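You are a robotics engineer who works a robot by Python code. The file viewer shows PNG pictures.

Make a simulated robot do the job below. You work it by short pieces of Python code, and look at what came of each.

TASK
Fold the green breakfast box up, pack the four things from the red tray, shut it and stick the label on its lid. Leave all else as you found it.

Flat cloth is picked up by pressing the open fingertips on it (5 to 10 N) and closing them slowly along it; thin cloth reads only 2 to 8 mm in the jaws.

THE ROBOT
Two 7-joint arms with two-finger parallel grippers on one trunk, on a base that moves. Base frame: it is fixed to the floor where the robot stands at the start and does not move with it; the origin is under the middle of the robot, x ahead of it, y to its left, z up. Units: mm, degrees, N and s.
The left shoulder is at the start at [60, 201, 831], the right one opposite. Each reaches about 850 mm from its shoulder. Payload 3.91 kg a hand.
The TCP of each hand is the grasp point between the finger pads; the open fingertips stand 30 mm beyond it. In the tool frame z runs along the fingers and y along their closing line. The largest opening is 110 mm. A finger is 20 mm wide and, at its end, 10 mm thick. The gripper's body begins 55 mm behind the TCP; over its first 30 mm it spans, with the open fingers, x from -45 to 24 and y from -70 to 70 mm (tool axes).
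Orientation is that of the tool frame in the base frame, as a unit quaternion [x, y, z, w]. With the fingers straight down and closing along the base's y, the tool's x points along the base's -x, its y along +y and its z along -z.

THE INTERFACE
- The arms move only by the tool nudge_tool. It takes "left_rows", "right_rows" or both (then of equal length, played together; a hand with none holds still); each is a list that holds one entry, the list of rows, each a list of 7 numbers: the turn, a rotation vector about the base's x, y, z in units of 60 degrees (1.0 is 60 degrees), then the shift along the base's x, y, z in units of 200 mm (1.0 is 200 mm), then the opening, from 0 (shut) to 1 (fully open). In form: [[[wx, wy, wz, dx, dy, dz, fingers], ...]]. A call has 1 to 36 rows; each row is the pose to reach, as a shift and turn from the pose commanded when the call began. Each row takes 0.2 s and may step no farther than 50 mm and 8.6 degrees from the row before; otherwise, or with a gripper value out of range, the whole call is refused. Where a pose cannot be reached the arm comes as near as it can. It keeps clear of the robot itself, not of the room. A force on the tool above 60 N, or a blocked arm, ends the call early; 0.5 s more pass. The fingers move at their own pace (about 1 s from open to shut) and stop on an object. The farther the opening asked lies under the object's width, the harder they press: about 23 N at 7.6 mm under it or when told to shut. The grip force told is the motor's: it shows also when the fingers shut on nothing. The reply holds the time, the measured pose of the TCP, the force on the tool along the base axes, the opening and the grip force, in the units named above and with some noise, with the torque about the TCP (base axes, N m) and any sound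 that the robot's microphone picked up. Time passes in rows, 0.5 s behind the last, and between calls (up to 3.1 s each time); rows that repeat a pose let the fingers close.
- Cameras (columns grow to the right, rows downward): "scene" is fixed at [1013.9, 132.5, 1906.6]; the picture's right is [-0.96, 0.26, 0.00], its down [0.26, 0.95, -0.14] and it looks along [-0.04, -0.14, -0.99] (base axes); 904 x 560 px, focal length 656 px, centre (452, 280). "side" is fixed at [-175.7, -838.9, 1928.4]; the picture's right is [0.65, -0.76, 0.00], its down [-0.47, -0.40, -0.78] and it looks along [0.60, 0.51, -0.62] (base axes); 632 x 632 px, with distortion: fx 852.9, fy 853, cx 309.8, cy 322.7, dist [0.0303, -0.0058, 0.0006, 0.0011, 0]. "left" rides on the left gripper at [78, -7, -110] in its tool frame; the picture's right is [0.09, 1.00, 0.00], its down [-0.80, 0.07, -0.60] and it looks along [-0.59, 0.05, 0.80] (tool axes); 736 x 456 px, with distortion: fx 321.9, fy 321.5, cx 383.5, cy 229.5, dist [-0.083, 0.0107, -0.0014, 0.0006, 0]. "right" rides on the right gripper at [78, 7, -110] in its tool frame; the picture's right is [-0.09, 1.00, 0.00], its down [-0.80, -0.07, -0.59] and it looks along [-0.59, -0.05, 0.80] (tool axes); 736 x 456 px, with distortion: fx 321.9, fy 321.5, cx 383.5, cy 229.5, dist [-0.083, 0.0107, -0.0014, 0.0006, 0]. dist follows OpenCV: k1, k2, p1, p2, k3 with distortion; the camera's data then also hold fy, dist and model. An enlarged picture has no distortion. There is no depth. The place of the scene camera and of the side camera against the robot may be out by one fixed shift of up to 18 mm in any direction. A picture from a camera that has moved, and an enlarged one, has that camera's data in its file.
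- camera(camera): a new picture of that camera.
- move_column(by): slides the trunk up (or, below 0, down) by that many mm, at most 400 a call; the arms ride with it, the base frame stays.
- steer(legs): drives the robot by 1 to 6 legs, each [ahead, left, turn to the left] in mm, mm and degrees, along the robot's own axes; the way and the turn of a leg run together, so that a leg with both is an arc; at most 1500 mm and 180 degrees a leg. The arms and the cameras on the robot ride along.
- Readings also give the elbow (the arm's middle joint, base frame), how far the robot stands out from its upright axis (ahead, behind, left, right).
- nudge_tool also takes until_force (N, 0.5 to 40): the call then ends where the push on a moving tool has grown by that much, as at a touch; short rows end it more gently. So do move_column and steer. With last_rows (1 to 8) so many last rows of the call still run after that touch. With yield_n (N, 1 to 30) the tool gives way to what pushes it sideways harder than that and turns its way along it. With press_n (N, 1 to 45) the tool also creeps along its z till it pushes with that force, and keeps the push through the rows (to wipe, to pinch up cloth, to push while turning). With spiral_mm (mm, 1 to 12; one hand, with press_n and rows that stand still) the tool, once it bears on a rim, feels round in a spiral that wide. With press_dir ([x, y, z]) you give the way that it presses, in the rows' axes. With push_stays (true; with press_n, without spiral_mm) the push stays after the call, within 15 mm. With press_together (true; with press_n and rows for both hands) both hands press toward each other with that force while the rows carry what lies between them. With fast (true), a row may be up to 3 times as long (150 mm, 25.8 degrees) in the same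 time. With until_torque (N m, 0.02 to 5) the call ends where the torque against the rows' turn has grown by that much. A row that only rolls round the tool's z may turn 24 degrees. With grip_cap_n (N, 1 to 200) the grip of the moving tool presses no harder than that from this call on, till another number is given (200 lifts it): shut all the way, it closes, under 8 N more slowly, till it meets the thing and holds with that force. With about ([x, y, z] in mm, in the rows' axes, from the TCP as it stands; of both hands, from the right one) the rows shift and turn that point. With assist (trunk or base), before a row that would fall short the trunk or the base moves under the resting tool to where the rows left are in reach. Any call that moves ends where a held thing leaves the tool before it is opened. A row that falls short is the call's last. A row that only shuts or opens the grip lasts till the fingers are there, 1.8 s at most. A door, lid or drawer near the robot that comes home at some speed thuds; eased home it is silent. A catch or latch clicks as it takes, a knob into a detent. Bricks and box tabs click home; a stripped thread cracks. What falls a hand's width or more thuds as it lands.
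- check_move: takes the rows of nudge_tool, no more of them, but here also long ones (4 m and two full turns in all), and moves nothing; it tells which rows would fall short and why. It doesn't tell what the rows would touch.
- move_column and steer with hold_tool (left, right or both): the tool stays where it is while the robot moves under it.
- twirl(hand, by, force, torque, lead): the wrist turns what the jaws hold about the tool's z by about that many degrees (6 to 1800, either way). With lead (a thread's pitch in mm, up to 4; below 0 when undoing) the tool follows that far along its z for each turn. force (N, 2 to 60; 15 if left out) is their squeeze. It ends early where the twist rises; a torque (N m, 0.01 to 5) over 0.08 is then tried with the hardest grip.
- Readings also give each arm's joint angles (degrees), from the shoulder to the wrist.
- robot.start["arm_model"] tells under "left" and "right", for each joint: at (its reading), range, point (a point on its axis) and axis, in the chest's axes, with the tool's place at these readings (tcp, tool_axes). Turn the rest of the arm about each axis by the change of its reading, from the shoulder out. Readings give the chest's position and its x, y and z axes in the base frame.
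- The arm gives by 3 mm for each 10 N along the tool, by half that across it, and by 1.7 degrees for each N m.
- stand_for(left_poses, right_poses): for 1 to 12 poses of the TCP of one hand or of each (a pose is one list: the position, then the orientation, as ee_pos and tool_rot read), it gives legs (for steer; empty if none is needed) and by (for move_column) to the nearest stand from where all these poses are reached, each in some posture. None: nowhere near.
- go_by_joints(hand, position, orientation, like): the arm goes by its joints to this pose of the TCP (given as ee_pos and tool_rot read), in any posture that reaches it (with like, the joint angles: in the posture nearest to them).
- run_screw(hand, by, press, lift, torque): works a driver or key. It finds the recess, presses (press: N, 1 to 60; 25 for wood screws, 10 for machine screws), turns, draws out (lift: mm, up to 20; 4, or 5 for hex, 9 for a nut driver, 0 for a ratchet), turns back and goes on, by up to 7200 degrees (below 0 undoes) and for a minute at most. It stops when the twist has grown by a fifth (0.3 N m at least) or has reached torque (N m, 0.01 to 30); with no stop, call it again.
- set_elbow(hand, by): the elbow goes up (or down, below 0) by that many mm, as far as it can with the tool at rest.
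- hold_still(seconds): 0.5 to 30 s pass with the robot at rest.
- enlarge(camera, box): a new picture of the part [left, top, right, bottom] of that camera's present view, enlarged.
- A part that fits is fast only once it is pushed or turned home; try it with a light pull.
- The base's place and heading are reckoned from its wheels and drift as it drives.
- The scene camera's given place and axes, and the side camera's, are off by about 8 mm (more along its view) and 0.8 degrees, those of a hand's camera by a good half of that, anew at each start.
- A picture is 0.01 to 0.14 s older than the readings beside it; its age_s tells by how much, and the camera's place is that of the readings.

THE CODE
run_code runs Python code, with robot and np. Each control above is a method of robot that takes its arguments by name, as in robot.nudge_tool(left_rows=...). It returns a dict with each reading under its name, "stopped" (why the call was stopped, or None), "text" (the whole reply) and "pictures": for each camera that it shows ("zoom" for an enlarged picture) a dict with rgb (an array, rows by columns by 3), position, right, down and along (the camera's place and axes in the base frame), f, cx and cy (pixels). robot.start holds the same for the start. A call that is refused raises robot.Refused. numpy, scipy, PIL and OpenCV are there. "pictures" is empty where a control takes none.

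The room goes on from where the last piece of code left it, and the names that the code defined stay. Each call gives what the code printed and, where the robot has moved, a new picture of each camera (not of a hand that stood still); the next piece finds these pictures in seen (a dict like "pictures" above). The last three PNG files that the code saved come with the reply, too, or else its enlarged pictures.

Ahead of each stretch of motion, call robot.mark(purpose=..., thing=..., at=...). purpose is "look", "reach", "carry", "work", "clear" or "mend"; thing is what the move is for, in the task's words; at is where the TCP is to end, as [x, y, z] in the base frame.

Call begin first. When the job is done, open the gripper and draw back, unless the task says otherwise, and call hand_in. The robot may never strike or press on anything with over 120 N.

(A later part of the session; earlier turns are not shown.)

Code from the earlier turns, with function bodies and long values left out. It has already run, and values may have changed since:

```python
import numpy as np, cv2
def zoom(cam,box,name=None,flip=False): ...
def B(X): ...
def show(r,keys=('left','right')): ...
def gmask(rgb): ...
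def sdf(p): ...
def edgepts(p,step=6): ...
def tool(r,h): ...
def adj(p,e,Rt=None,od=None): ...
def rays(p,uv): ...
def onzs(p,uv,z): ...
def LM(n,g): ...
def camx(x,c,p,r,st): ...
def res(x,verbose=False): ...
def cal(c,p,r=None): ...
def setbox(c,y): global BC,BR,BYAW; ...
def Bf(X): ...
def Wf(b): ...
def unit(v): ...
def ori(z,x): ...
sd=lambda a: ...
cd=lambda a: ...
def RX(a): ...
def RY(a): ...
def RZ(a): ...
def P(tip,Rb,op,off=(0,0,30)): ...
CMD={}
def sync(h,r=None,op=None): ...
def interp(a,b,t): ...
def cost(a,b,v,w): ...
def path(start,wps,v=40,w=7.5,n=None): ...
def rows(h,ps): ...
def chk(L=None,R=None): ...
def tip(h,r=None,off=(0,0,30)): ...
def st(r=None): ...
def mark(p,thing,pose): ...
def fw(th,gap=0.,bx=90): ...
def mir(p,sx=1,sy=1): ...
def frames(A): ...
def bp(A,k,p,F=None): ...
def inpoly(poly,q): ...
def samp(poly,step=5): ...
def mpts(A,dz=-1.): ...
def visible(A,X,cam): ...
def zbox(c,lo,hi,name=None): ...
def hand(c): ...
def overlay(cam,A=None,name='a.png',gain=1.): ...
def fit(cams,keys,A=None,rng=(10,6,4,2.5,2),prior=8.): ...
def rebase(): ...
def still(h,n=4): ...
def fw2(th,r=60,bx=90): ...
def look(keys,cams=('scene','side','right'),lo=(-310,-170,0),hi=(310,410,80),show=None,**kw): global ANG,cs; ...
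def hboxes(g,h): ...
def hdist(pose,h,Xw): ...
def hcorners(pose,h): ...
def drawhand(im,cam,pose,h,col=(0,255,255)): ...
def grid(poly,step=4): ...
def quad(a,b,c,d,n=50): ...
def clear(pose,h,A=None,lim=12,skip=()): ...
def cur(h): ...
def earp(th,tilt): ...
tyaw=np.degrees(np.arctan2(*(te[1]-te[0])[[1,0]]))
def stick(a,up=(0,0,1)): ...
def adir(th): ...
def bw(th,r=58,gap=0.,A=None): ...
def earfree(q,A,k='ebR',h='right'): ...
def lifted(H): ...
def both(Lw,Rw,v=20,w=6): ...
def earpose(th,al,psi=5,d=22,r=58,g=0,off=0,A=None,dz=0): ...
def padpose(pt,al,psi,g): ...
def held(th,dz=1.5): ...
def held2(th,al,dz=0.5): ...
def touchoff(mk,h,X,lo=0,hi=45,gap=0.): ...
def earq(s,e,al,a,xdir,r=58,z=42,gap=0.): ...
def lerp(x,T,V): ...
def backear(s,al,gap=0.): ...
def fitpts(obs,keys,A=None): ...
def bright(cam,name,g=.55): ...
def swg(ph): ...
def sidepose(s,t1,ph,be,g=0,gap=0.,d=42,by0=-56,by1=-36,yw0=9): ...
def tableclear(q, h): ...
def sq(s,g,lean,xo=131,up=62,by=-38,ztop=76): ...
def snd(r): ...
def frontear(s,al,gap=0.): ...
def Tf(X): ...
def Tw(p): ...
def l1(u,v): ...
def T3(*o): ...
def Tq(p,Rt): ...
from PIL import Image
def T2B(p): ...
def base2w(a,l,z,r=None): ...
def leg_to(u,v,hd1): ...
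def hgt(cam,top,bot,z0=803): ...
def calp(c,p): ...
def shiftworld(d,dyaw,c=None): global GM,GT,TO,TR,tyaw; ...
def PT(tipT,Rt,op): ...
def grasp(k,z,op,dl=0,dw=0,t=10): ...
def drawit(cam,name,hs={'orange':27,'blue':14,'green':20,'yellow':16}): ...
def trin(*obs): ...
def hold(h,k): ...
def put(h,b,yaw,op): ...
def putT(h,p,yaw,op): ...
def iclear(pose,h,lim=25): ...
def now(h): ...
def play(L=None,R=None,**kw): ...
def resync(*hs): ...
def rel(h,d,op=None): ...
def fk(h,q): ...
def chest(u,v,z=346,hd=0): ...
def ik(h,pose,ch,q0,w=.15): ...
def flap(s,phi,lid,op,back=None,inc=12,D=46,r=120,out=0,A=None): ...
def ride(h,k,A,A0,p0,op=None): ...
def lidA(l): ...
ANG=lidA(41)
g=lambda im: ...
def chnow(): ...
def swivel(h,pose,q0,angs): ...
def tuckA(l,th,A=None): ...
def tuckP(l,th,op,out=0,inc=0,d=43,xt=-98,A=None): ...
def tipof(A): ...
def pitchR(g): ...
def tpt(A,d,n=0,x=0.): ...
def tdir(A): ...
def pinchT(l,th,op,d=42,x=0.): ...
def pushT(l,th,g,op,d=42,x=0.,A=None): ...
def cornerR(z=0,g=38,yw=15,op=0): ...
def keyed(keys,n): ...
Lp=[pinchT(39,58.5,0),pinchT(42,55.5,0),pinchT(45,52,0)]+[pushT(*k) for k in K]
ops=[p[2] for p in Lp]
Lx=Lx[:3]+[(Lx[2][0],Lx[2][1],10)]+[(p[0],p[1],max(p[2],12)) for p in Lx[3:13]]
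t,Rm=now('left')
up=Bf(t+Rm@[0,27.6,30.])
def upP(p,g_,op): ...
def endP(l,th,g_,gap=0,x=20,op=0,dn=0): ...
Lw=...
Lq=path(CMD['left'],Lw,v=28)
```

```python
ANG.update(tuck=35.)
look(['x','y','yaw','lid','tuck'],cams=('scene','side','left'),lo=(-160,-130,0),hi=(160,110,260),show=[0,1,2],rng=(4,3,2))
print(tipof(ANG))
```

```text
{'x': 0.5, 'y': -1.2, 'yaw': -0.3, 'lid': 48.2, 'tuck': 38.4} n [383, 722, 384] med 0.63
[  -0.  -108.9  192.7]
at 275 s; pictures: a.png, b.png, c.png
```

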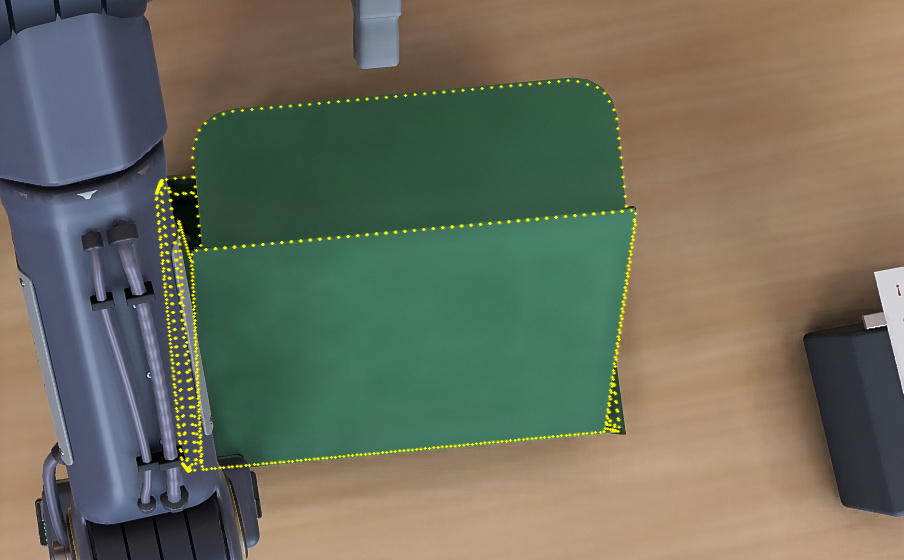

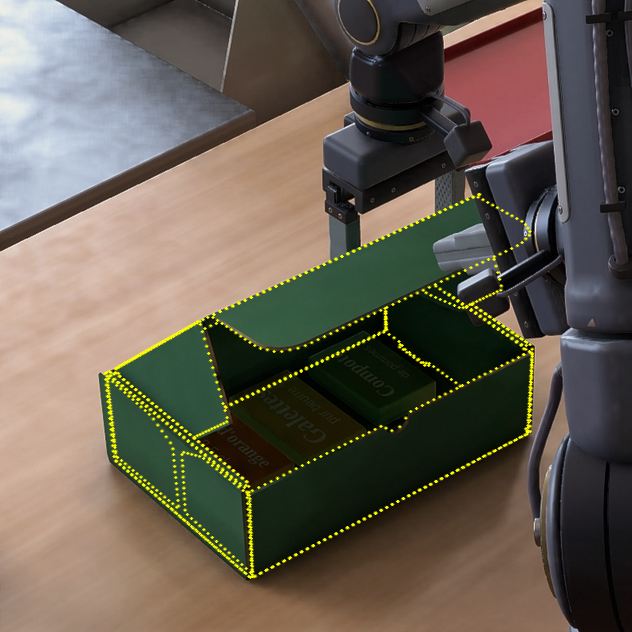

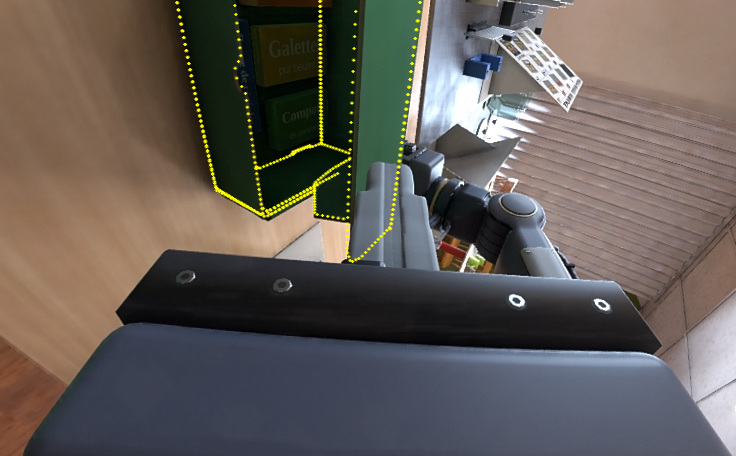

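```python
rebase()
def endP(l,th,g_,gap=0,x=20,op=0,dn=2.3):
    A=tuckA(l,th); Rb=pitchR(g_); e=tpt(A,71.5,0,x); return P(e-Rb[:,2]*(gap+1.5*abs(sd(tdir(A)-90+g_)))+Rb[:,1]*dn,Rb,op)
print(pitchR(28)[:,1])
Lq=[endP(48.2,38.4,30,gap=20,dn=10),endP(48.2,38.4,28,gap=9),endP(48.2,38.4,28,gap=4),endP(48.2,38.4,28,gap=4)]
mark('work','front flap of the lid',endP(51,103,26))
r=play(Lq)
p=zoom('left',[320,110,460,230]); Image.fromarray(g(p['rgb'])).save('/tmp/a.png')
print(((CMD['left'][0]-now('left')[0])@BR).round(1))
```

```text
[0.  0.5 0.9]
t=275.4 stopped=None
   l tip [  19.8 -110.9  195.6] F [ 0.7  0.6 -0.5] T [-0.01, -0.01, 0.04] op 0.0 gf 17.9 [-53, 52, -9, 132, -132, 60, 76]
   r tip [152.8 100.8  37.8] F [-0.   0.2  0.1] T [0.02, 0.01, 0.02] op 91.8 gf 0.0 [-11, 74, -24, 53, 4, 55, 4]
   {"left joints allow a turn about the tool's z of": [170.0, -170.0]}
[ 1.2  0.1 -0.9]
at 275 s; pictures: scene, left, side, a.png
```

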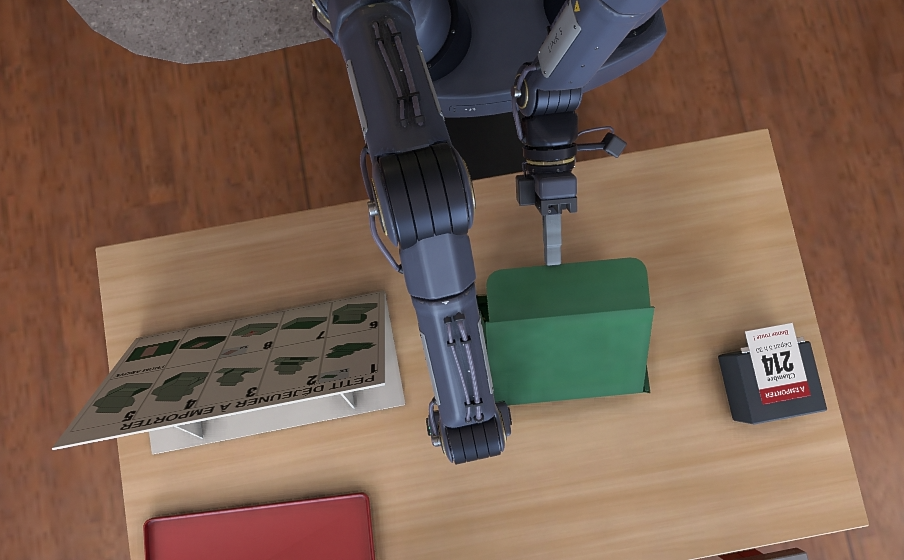

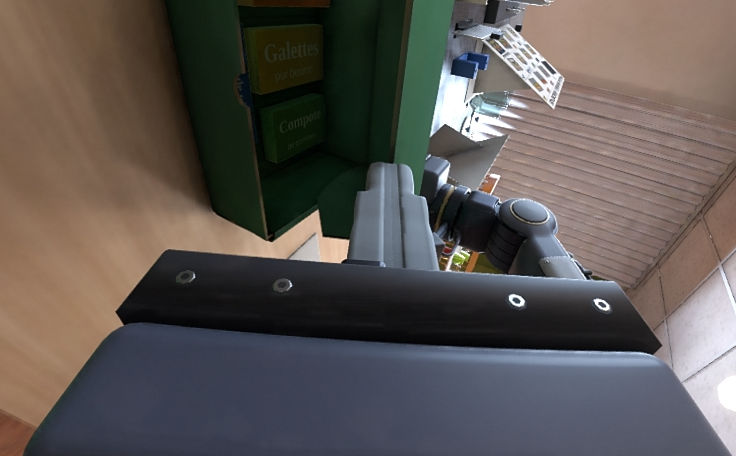

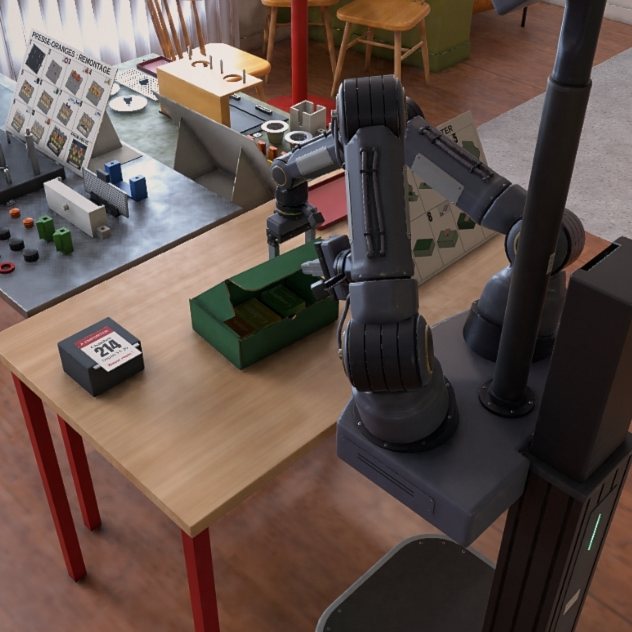

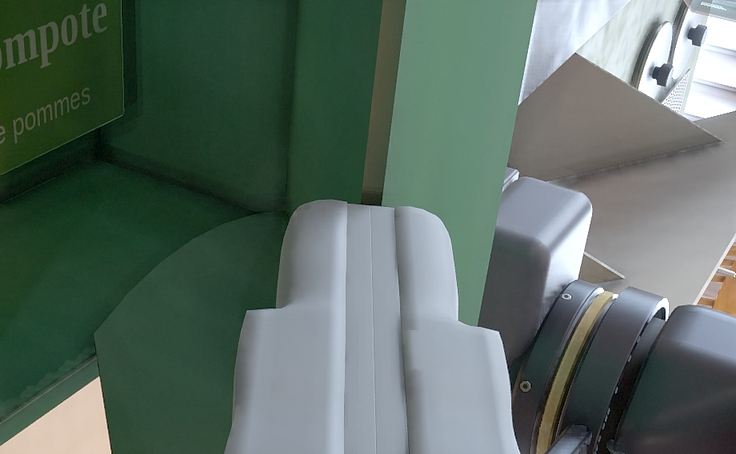

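```python
ths=[38.4,42,48,55,63,71,79,86,92,96]
Lq=[endP(48.2+3*(t_-38.4)/60,t_,28-3*(t_-38.4)/60) for t_ in ths]
r=play(Lq)
ANG.update(lid=51.,tuck=94.)
look(['x','y','yaw','lid','tuck'],cams=('scene','side','left'),lo=(-160,-130,0),hi=(160,110,260),show=[0,1,2],rng=(5,3,2))
print(tipof(ANG))
```

```text
t=277.7 stopped=None
   l tip [ 19.2 -82.8 124.8] F [-2.  -3.2  1.2] T [-0.02, -0.02, 0.03] op 0.0 gf 17.8 [-47, 69, -10, 124, -141, 68, 86]
   r tip [152.7 101.   38.1] F [0.6 0.6 0.7] T [-0.02, 0.01, -0.14] op 91.5 gf 0.1 [-11, 74, -24, 53, 4, 55, 4]
   {"left joints allow a turn about the tool's z of": [130.0, -140.0]}
{'x': -0.5, 'y': 1.8, 'yaw': -0.3, 'lid': 50.5, 'tuck': 92.3} n [399, 695, 244] med 0.74
[ -0.9 -82.8 126.3]
at 278 s; pictures: scene, left, side, a.png, b.png, c.png
```

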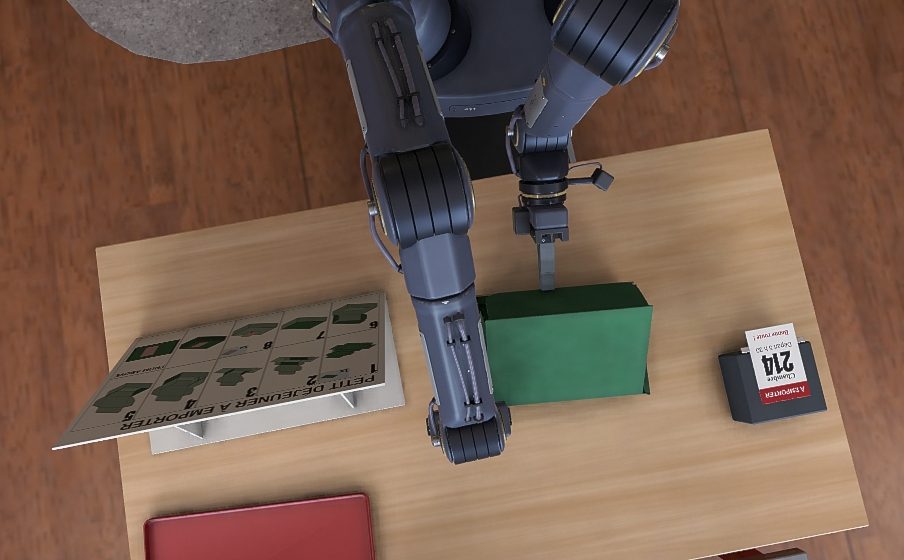

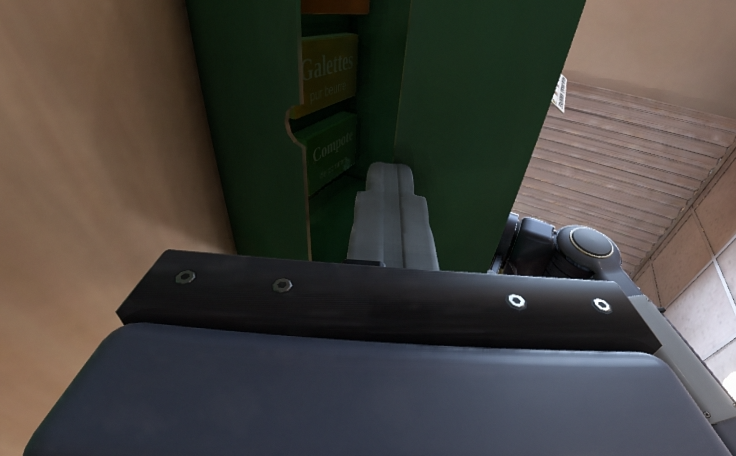

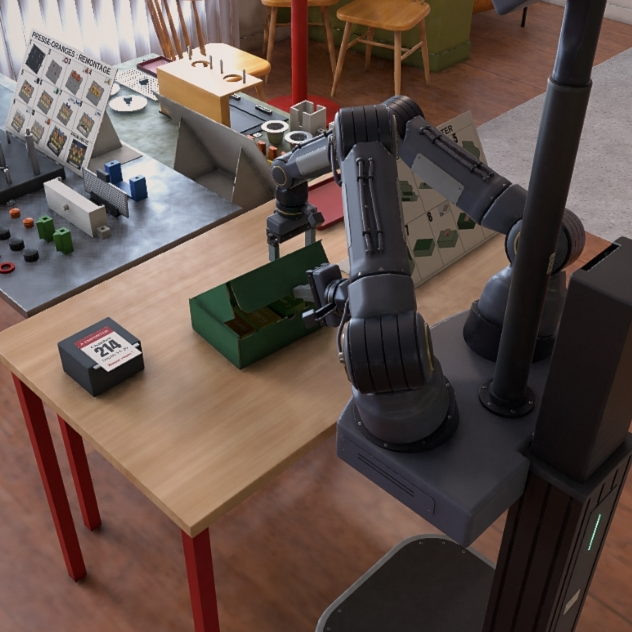

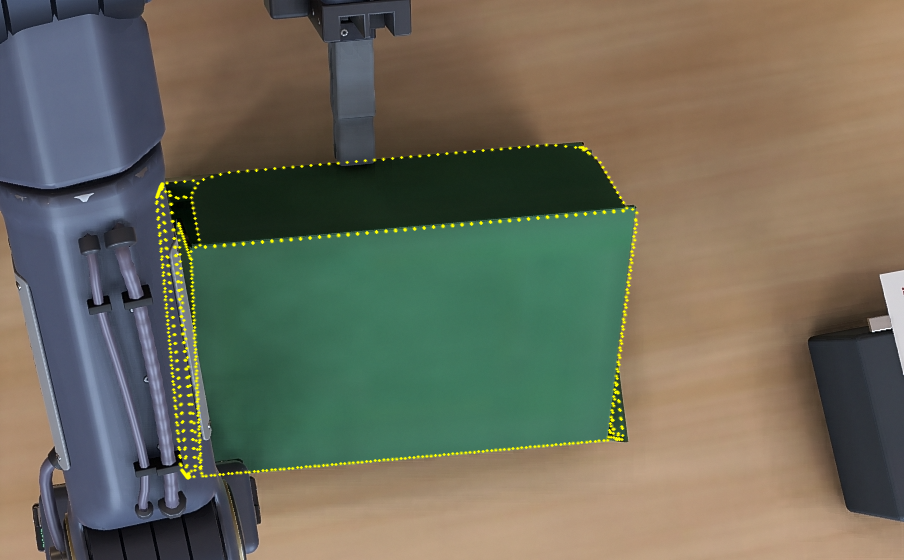

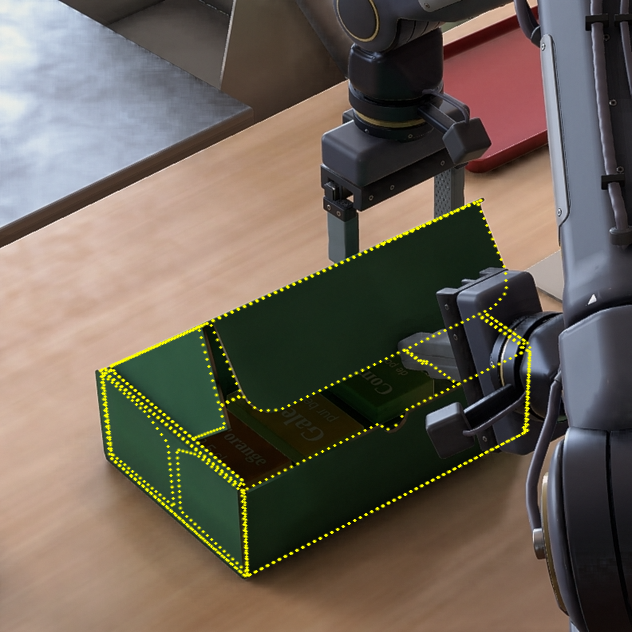

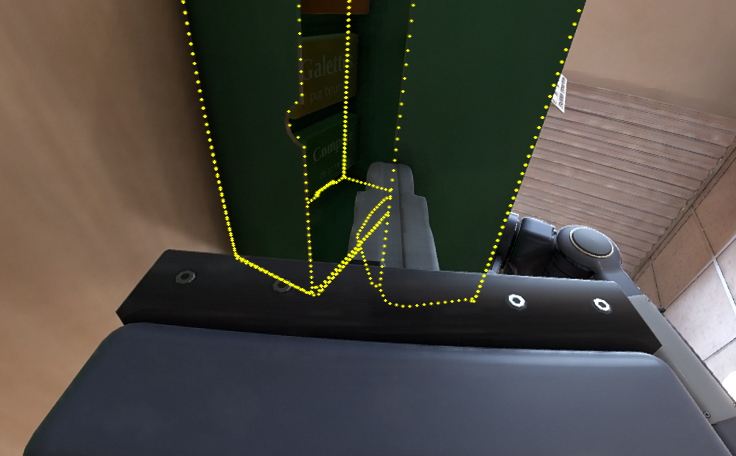

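```python
rebase()
t,Rm=now('left'); e0=endP(50.5,92.3,25.2,dn=0); print('now-model',((t-e0[0])@BR).round(1),'cmd-now',((CMD['left'][0]-t)@BR).round(1))
OFF=CMD['left'][0]-e0[0]
def sh(p,o=None): return (p[0]+(OFF if o is None else o),p[1],p[2])
def faceP(l,th,g_,gap=0,d=45,x=20):
    A=tuckA(l,th); Rb=pitchR(g_); beta=tdir(A)-(90-g_); rr=3.5
    if beta<=90: return P(tpt(A,d,-1.3-rr-gap,x),Rb,0,off=(0,-6.5,30-rr))
    return P(tpt(A,d-13,-1.3-rr-gap,x),Rb,0,off=(0,6.5,30-rr))
Lq=[sh(endP(l,t_,g_,dn=0)) for l,t_,g_ in[(51,97,25),(51,101,25),(51,101,25),(50.5,90,28),(50,78,32),(49,67,36)]]+[sh(endP(49,63,39,gap=7,dn=8)),faceP(49,66,42,gap=12,d=56),faceP(49,68,44,gap=7),faceP(49,68,44,gap=3)]
for p in Lq: print(Bf(p[0]+p[1]@[0,0,30.]).round(),clear(p,'left',tuckA(49,67),lim=12))
L2=[faceP(*a) for a in[(50,72,42),(53,82,36),(56,92,29),(59,102,22),(64,102,18),(70,101,16),(75,97,16)]]
for p,a in zip(L2,[(50,72),(53,82),(56,92),(59,102),(64,102),(70,101),(75,97)]): print(Bf(p[0]+p[1]@[0,0,30.]).round(),tipof(tuckA(*a)).round(),clear(p,'left',tuckA(*a),lim=12))
chk(Lq+L2)
```

```text
now-model [-1.   1.4 -1.2] cmd-now [ 2.   1.1 -1.2]
[ 21. -79. 120.] ['tuck/fin+ 6']
[ 21. -75. 117.] ['tuck/fin+ 6']
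[ 21. -75. 117.] ['tuck/fin+ 6']
[ 21. -86. 126.] ['tuck/fin+ 1']
[ 21. -95. 139.] ['tuck/tip+ -1']
[  21. -101.  154.] ['tuck/tip+ -2']
[  21. -103.  169.] ['tuck/tip- 8']
[ 20. -89. 181.] ['tuck/tip- 12']
[ 20. -76. 179.] ['tuck/tip- 5']
[ 20. -75. 175.] ['tuck/tip- 1']
[ 20. -74. 167.] [   0. -101.  147.] ['tuck/tip- -1']
[ 20. -74. 152.] [  0. -96. 127.] ['tuck/tip- -1']
[ 20. -72. 139.] [  0. -89. 110.] ['tuck/tip- -0']
[ 20. -70. 127.] [  0. -79.  96.] ['tuck/tip+ -0']
[ 20. -73. 113.] [  0. -80.  81.] ['tuck/tip+ -0']
[ 20. -77.  97.] [  0. -81.  64.] ['front/tip- 11', 'tuck/tip+ -0']
[ 20. -81.  83.] [  0. -84.  50.] ['front/tip- -3', 'tuck/tip+ -0']
every row is in reach
at 278 s; pictures: scene, side
```

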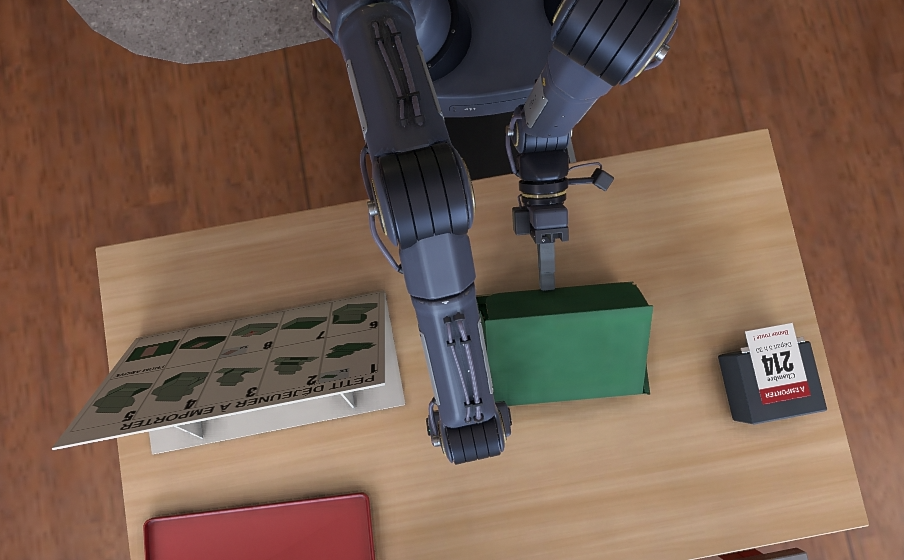

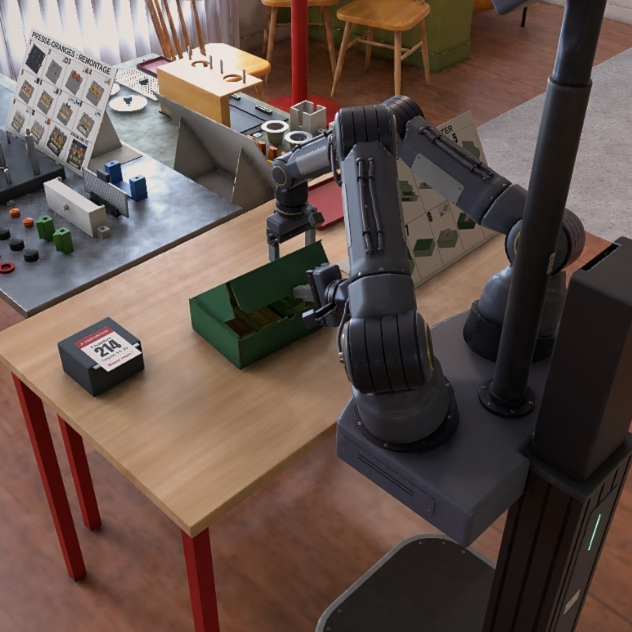

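```python
mark('work','front flap of the lid',L2[-2])
r=play(Lq[:-1]+[faceP(49,68,44,gap=5)])
ANG.update(lid=49.,tuck=68.)
look(['x','y','yaw','lid','tuck'],cams=('scene','side','left'),lo=(-160,-130,0),hi=(160,110,260),show=[0,1,2],rng=(6,4,3,2))
print(tipof(ANG))
```

```text
t=280.0 stopped=None
   l tip [ 19.8 -76.2 175.2] F [ 0.9 -1.1  0.5] T [-0.02, -0.02, 0.0] op 0.0 gf 18.1 [-49, 48, -14, 121, -122, 32, 57]
   r tip [153.   99.5  37.8] F [-0.4  0.5 -0.7] T [0.03, -0.01, -0.04] op 91.3 gf 0.1 [-11, 74, -24, 54, 4, 55, 4]
   {"left joints allow a turn about the tool's z of": [280.0, -200.0]}
{'x': 0.5, 'y': -0.5, 'yaw': -0.2, 'lid': 48.5, 'tuck': 65.2} n [382, 702, 274] med 0.73
[   0.2 -103.3  159.1]
at 280 s; pictures: scene, left, side, a.png, b.png, c.png
```

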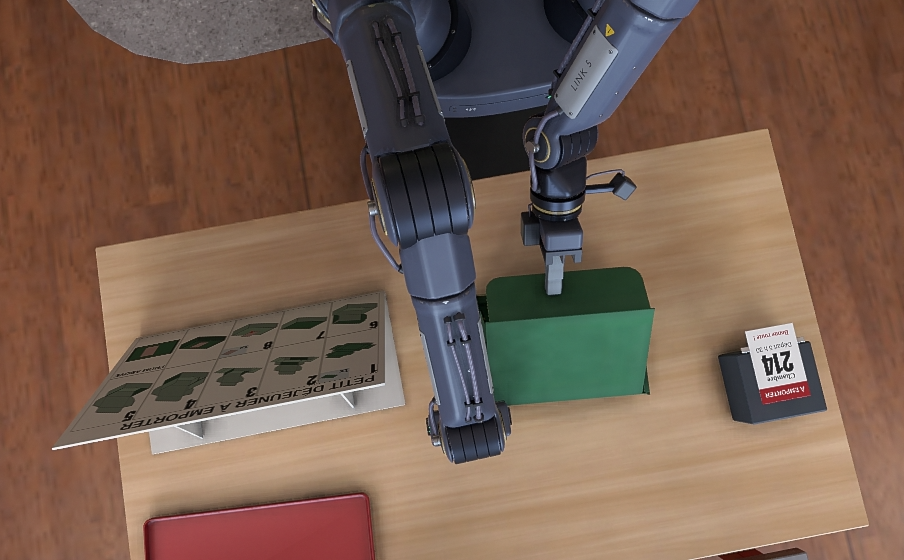

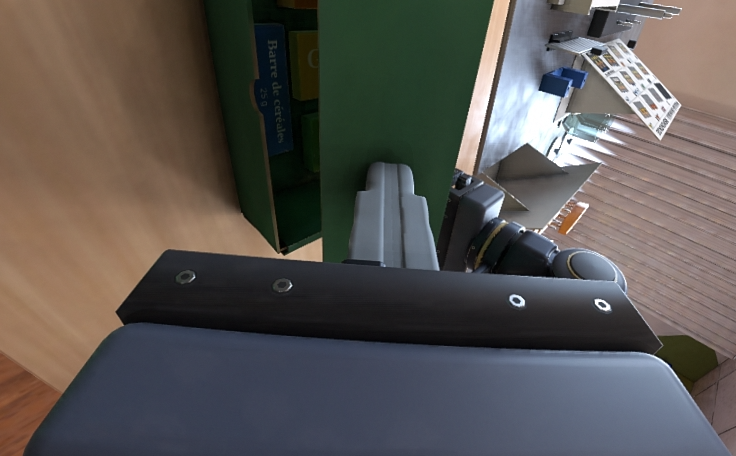

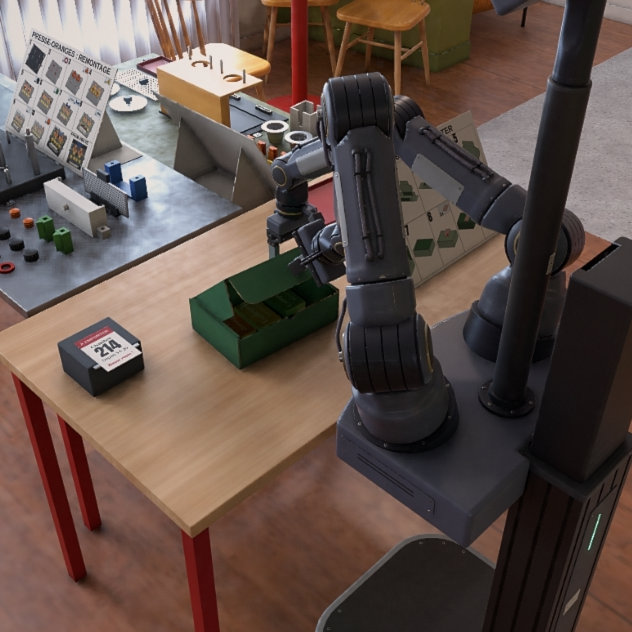

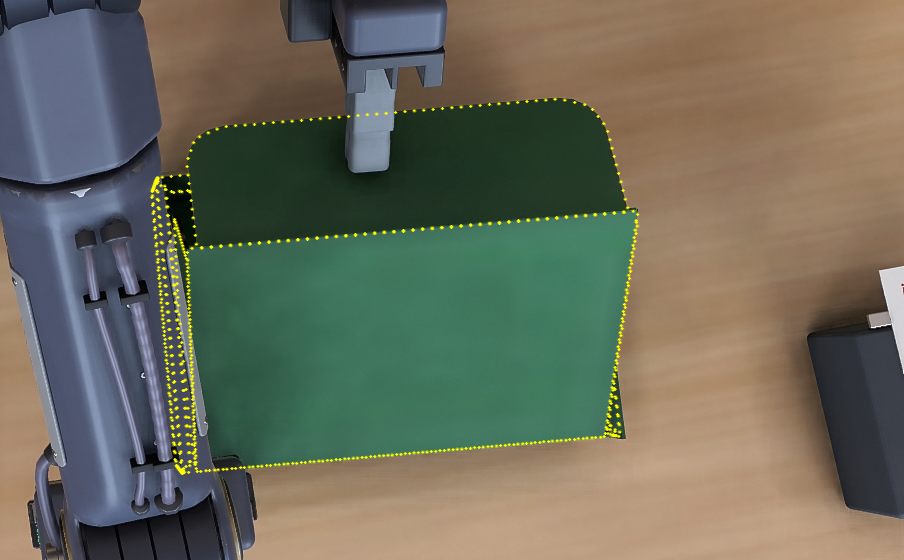

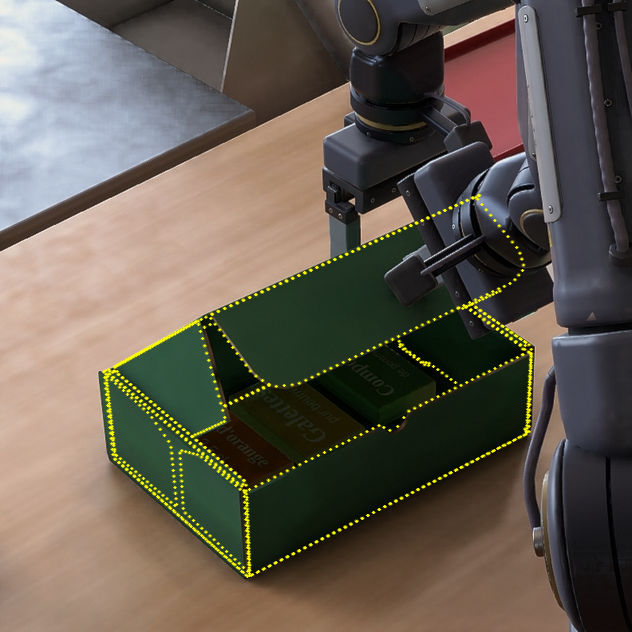

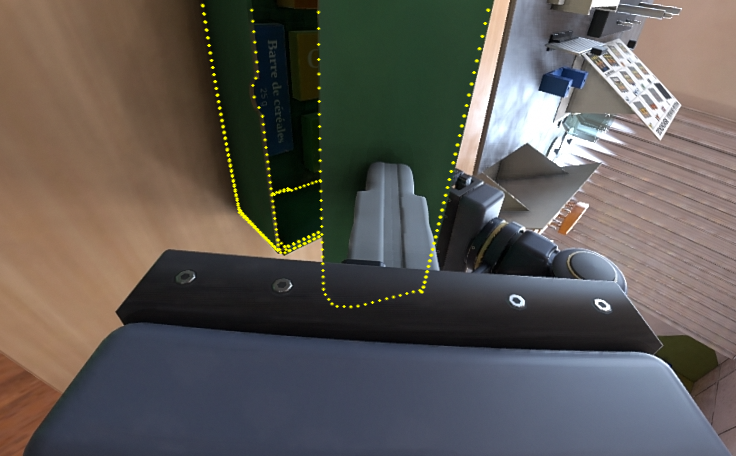

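```python
ANG.update(x=0.,y=0.5,yaw=-0.1)
L2=[faceP(*a) for a in[(48.5,67,44),(49.5,73,42),(51,80,38),(53,86,34),(55,92,29),(57,98,25),(59,102,22),(60,103,21)]]
r=play(L2)
ANG.update(lid=60.,tuck=101.)
look(['x','y','yaw','lid','tuck'],cams=('scene','side','left'),lo=(-160,-130,0),hi=(160,110,200),show=[0,1,2],rng=(5,3,2))
print(tipof(ANG))
```

```text
t=282.1 stopped=None
   l tip [ 18.  -70.7 124.9] F [-1.4 -4.9  3.1] T [0.1, -0.01, 0.04] op 0.0 gf 17.9 [-45, 72, -10, 123, -144, 74, 86]
   r tip [153.1  99.9  38.3] F [ 0.2  2.1 -0.2] T [-0.03, -0.01, -0.13] op 91.8 gf 0.1 [-11, 74, -24, 53, 4, 55, 4]
   {"left joints allow a turn about the tool's z of": [130.0, -130.0]}
{'x': -0.3, 'y': 0.9, 'yaw': -0.8, 'lid': 60.4, 'tuck': 97.6} n [446, 788, 184] med 0.65
[ -1.4 -83.8  93.4]
at 282 s; pictures: scene, left, side, a.png, b.png, c.png
```

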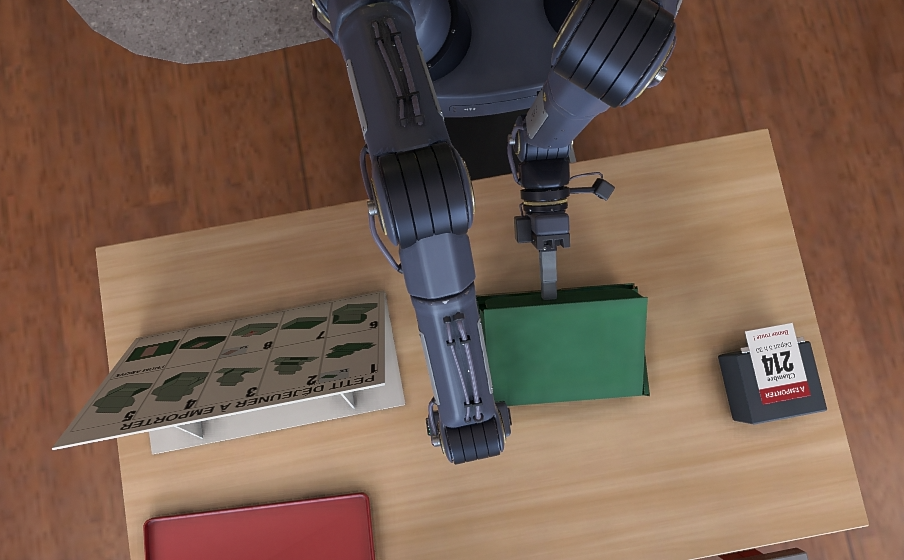

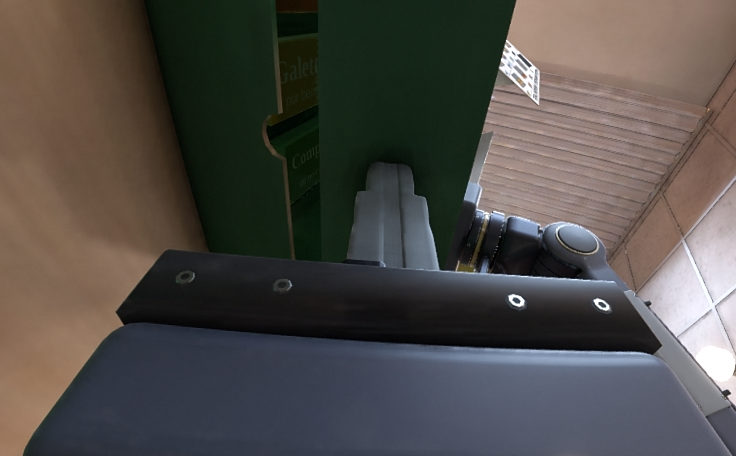

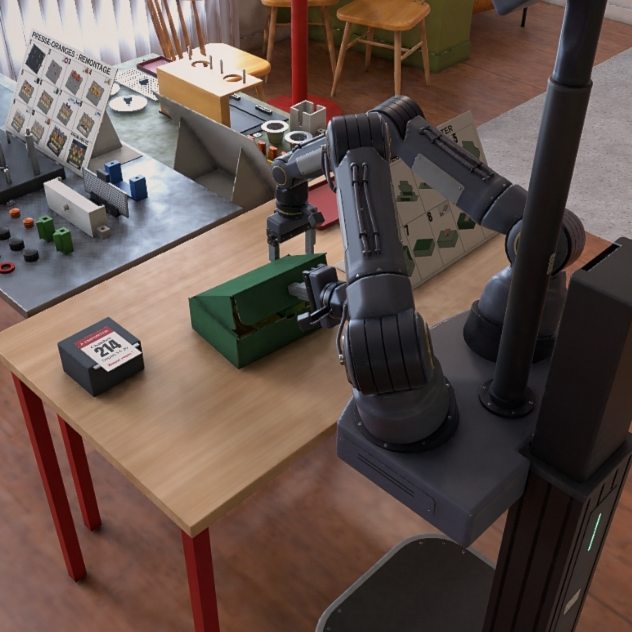

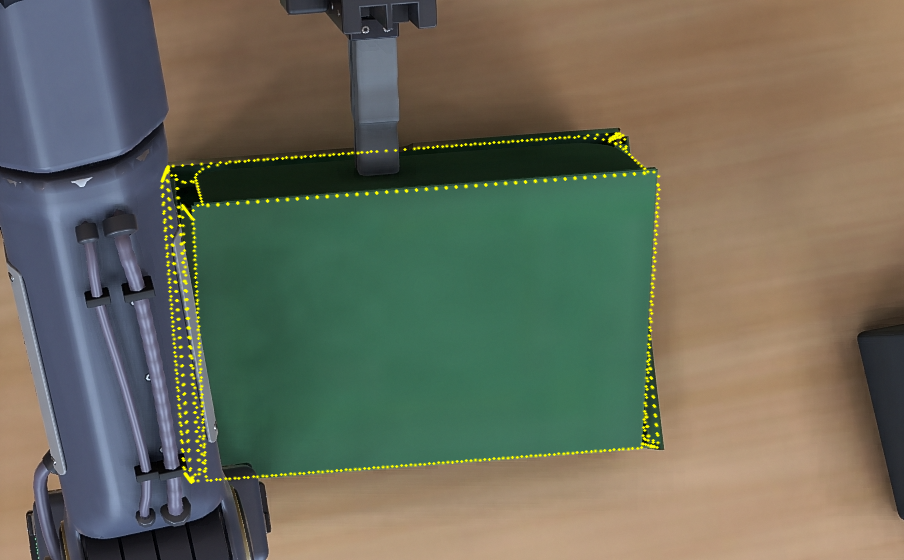

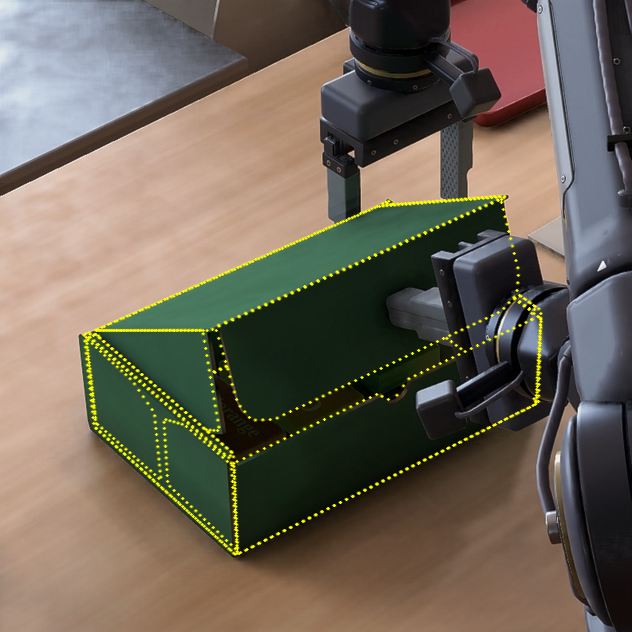

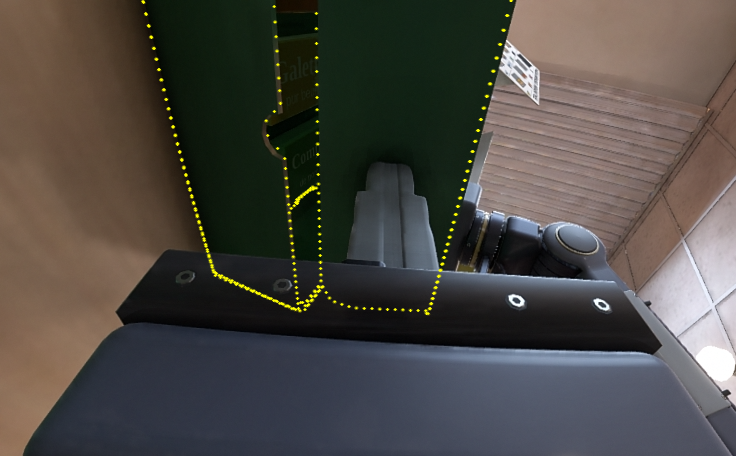

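```python
OFF=CMD['left'][0]-faceP(60.4,97.6,21)[0]; print((OFF@BR).round(1))
L3=[sh(faceP(*a)) for a in[(61,100.5,20),(62.5,103,19),(64,104,18),(64,104,18)]]
r=play(L3)
ANG.update(lid=64.,tuck=102.5)
look(['x','y','yaw','lid','tuck'],cams=('scene','side','left'),lo=(-160,-130,0),hi=(160,110,200),show=[],rng=(4,3,2))
print(tipof(ANG)-[ANG['x'],ANG['y'],0])
p=zbox('scene',(-135,-100,76),(-20,-50,140)); Image.fromarray((255*(p['rgb']/255.)**.5).astype(np.uint8)).save('/tmp/a.png')
p=zbox('side',(-135,-100,50),(-30,-50,150)); Image.fromarray((255*(p['rgb']/255.)**.5).astype(np.uint8)).save('/tmp/b.png')
p=zoom('left',[230,80,430,280]); Image.fromarray((255*(p['rgb']/255.)**.5).astype(np.uint8)).save('/tmp/c.png')
```

```text
[ 1.2  3.3 -0.5]
t=283.2 stopped=None
   l tip [ 18.6 -70.2 112.6] F [-1.2 -6.2  3.6] T [0.11, 0.02, 0.04] op 0.0 gf 18.3 [-45, 77, -10, 121, -144, 79, 88]
   r tip [153.1 100.1  38.4] F [0.6 2.7 0.4] T [0.01, 0.0, -0.22] op 91.7 gf 0.0 [-11, 74, -24, 53, 4, 55, 4]
   {"left joints allow a turn about the tool's z of": [100.0, -120.0]}
{'x': 0.1, 'y': 2.0, 'yaw': -1.0, 'lid': 64.5, 'tuck': 105.6} n [560, 744, 167] med 0.73
[ -1.3 -75.7  79. ]
at 283 s; pictures: scene, left, side, a.png, b.png, c.png
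```

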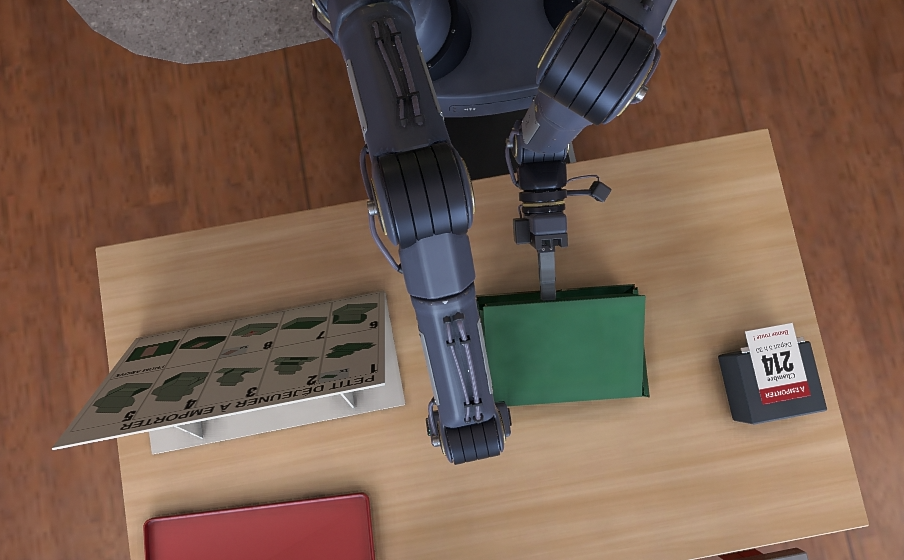

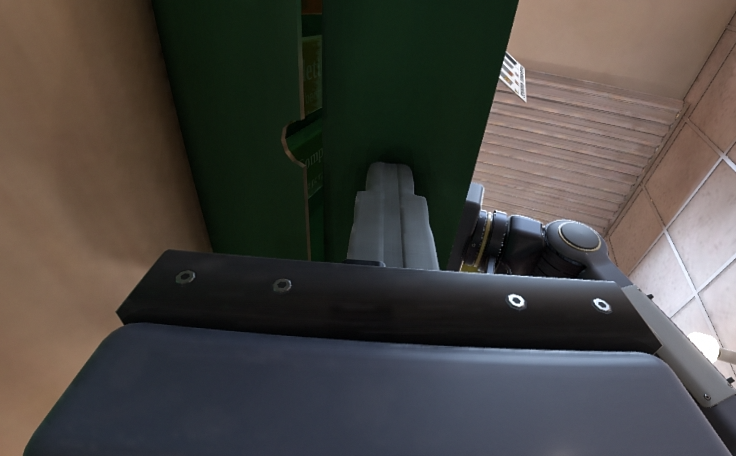

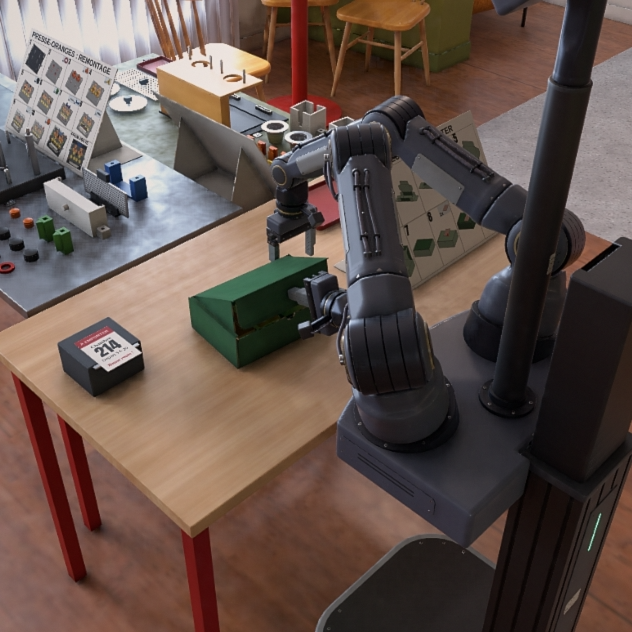

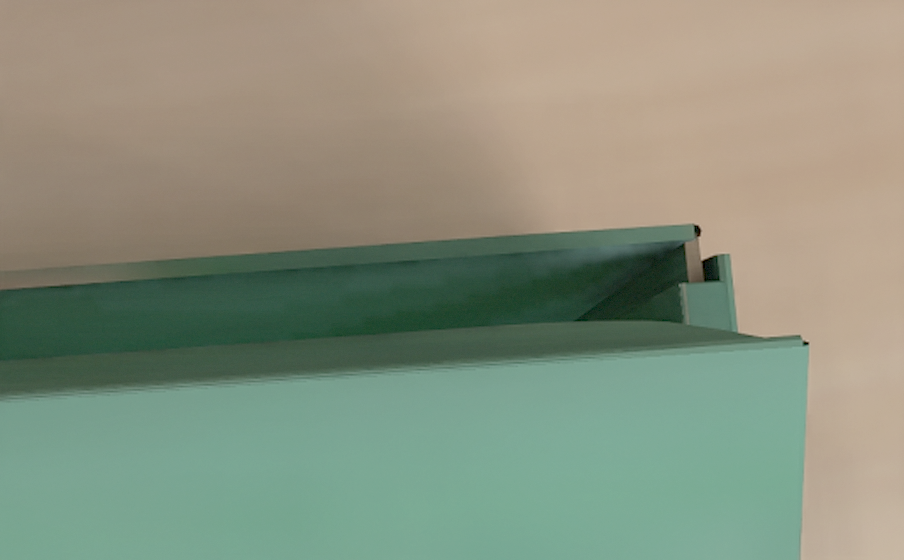

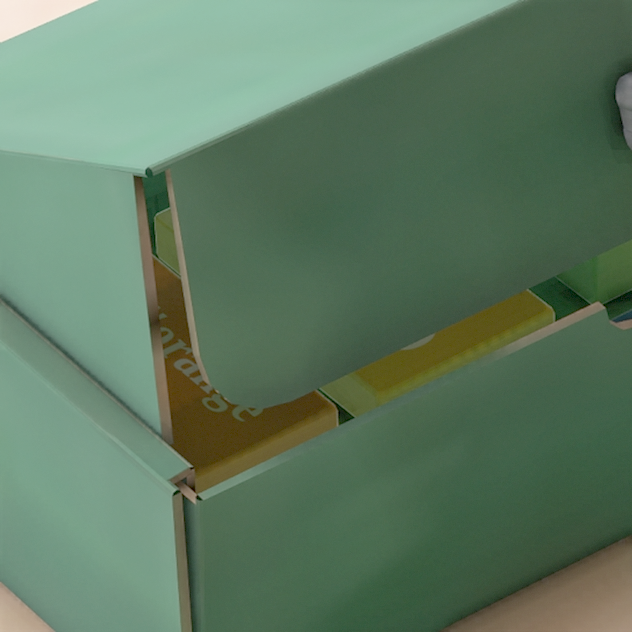

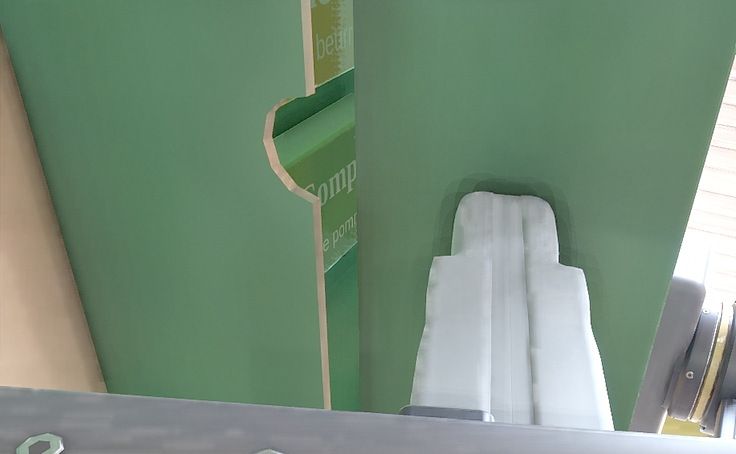

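```python
OFF=CMD['left'][0]-faceP(64.5,105.6,18)[0]; print((OFF@BR).round(1))
L3=[sh(faceP(*a)) for a in[(66.5,104.5,17),(69,102.5,16),(71.5,100,15),(73,98.5,15)]]
print([Bf(p[0]+p[1]@[0,0,30.]).round(1) for p in L3])
r=play(L3,until_force=5)
ANG.update(lid=73.,tuck=98.5,front=86.)
look(['x','y','yaw','lid','tuck','front'],cams=('scene','side','left'),lo=(-160,-130,0),hi=(160,110,200),show=[1],rng=(4,3,2))
print(tipof(ANG)-[ANG['x'],ANG['y'],0])
p=zoom('left',[230,80,430,280]); Image.fromarray((255*(p['rgb']/255.)**.5).astype(np.uint8)).save('/tmp/c.png')
```

```text
[1.1 1.8 1.2]
[array([ 19.9, -70.4, 107.1]), array([ 19.9, -72.8, 100.5]), array([ 19.8, -75.1,  93.8]), array([ 19.8, -76.5,  89.7])]
t=284.7 stopped=None
   l tip [ 17.9 -79.1  87.4] F [ 0.  -3.3  2.2] T [0.05, 0.02, 0.03] op 0.0 gf 18.4 [-45, 84, -11, 118, -143, 85, 93]
   r tip [152.8  98.2  36.9] F [0.1 3.6 0.4] T [-0.04, 0.07, -0.19] op 91.8 gf 0.0 [-11, 74, -24, 53, 4, 55, 4]
   {"left joints allow a turn about the tool's z of": [70.0, -110.0]}
{'x': 0.1, 'y': 1.5, 'yaw': -1.1, 'lid': 73.2, 'tuck': 100.5, 'front': 88.4} n [501, 707, 124] med 0.64
[ -1.5 -80.6  55.1]
at 285 s; pictures: scene, left, side, a.png, c.png
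```

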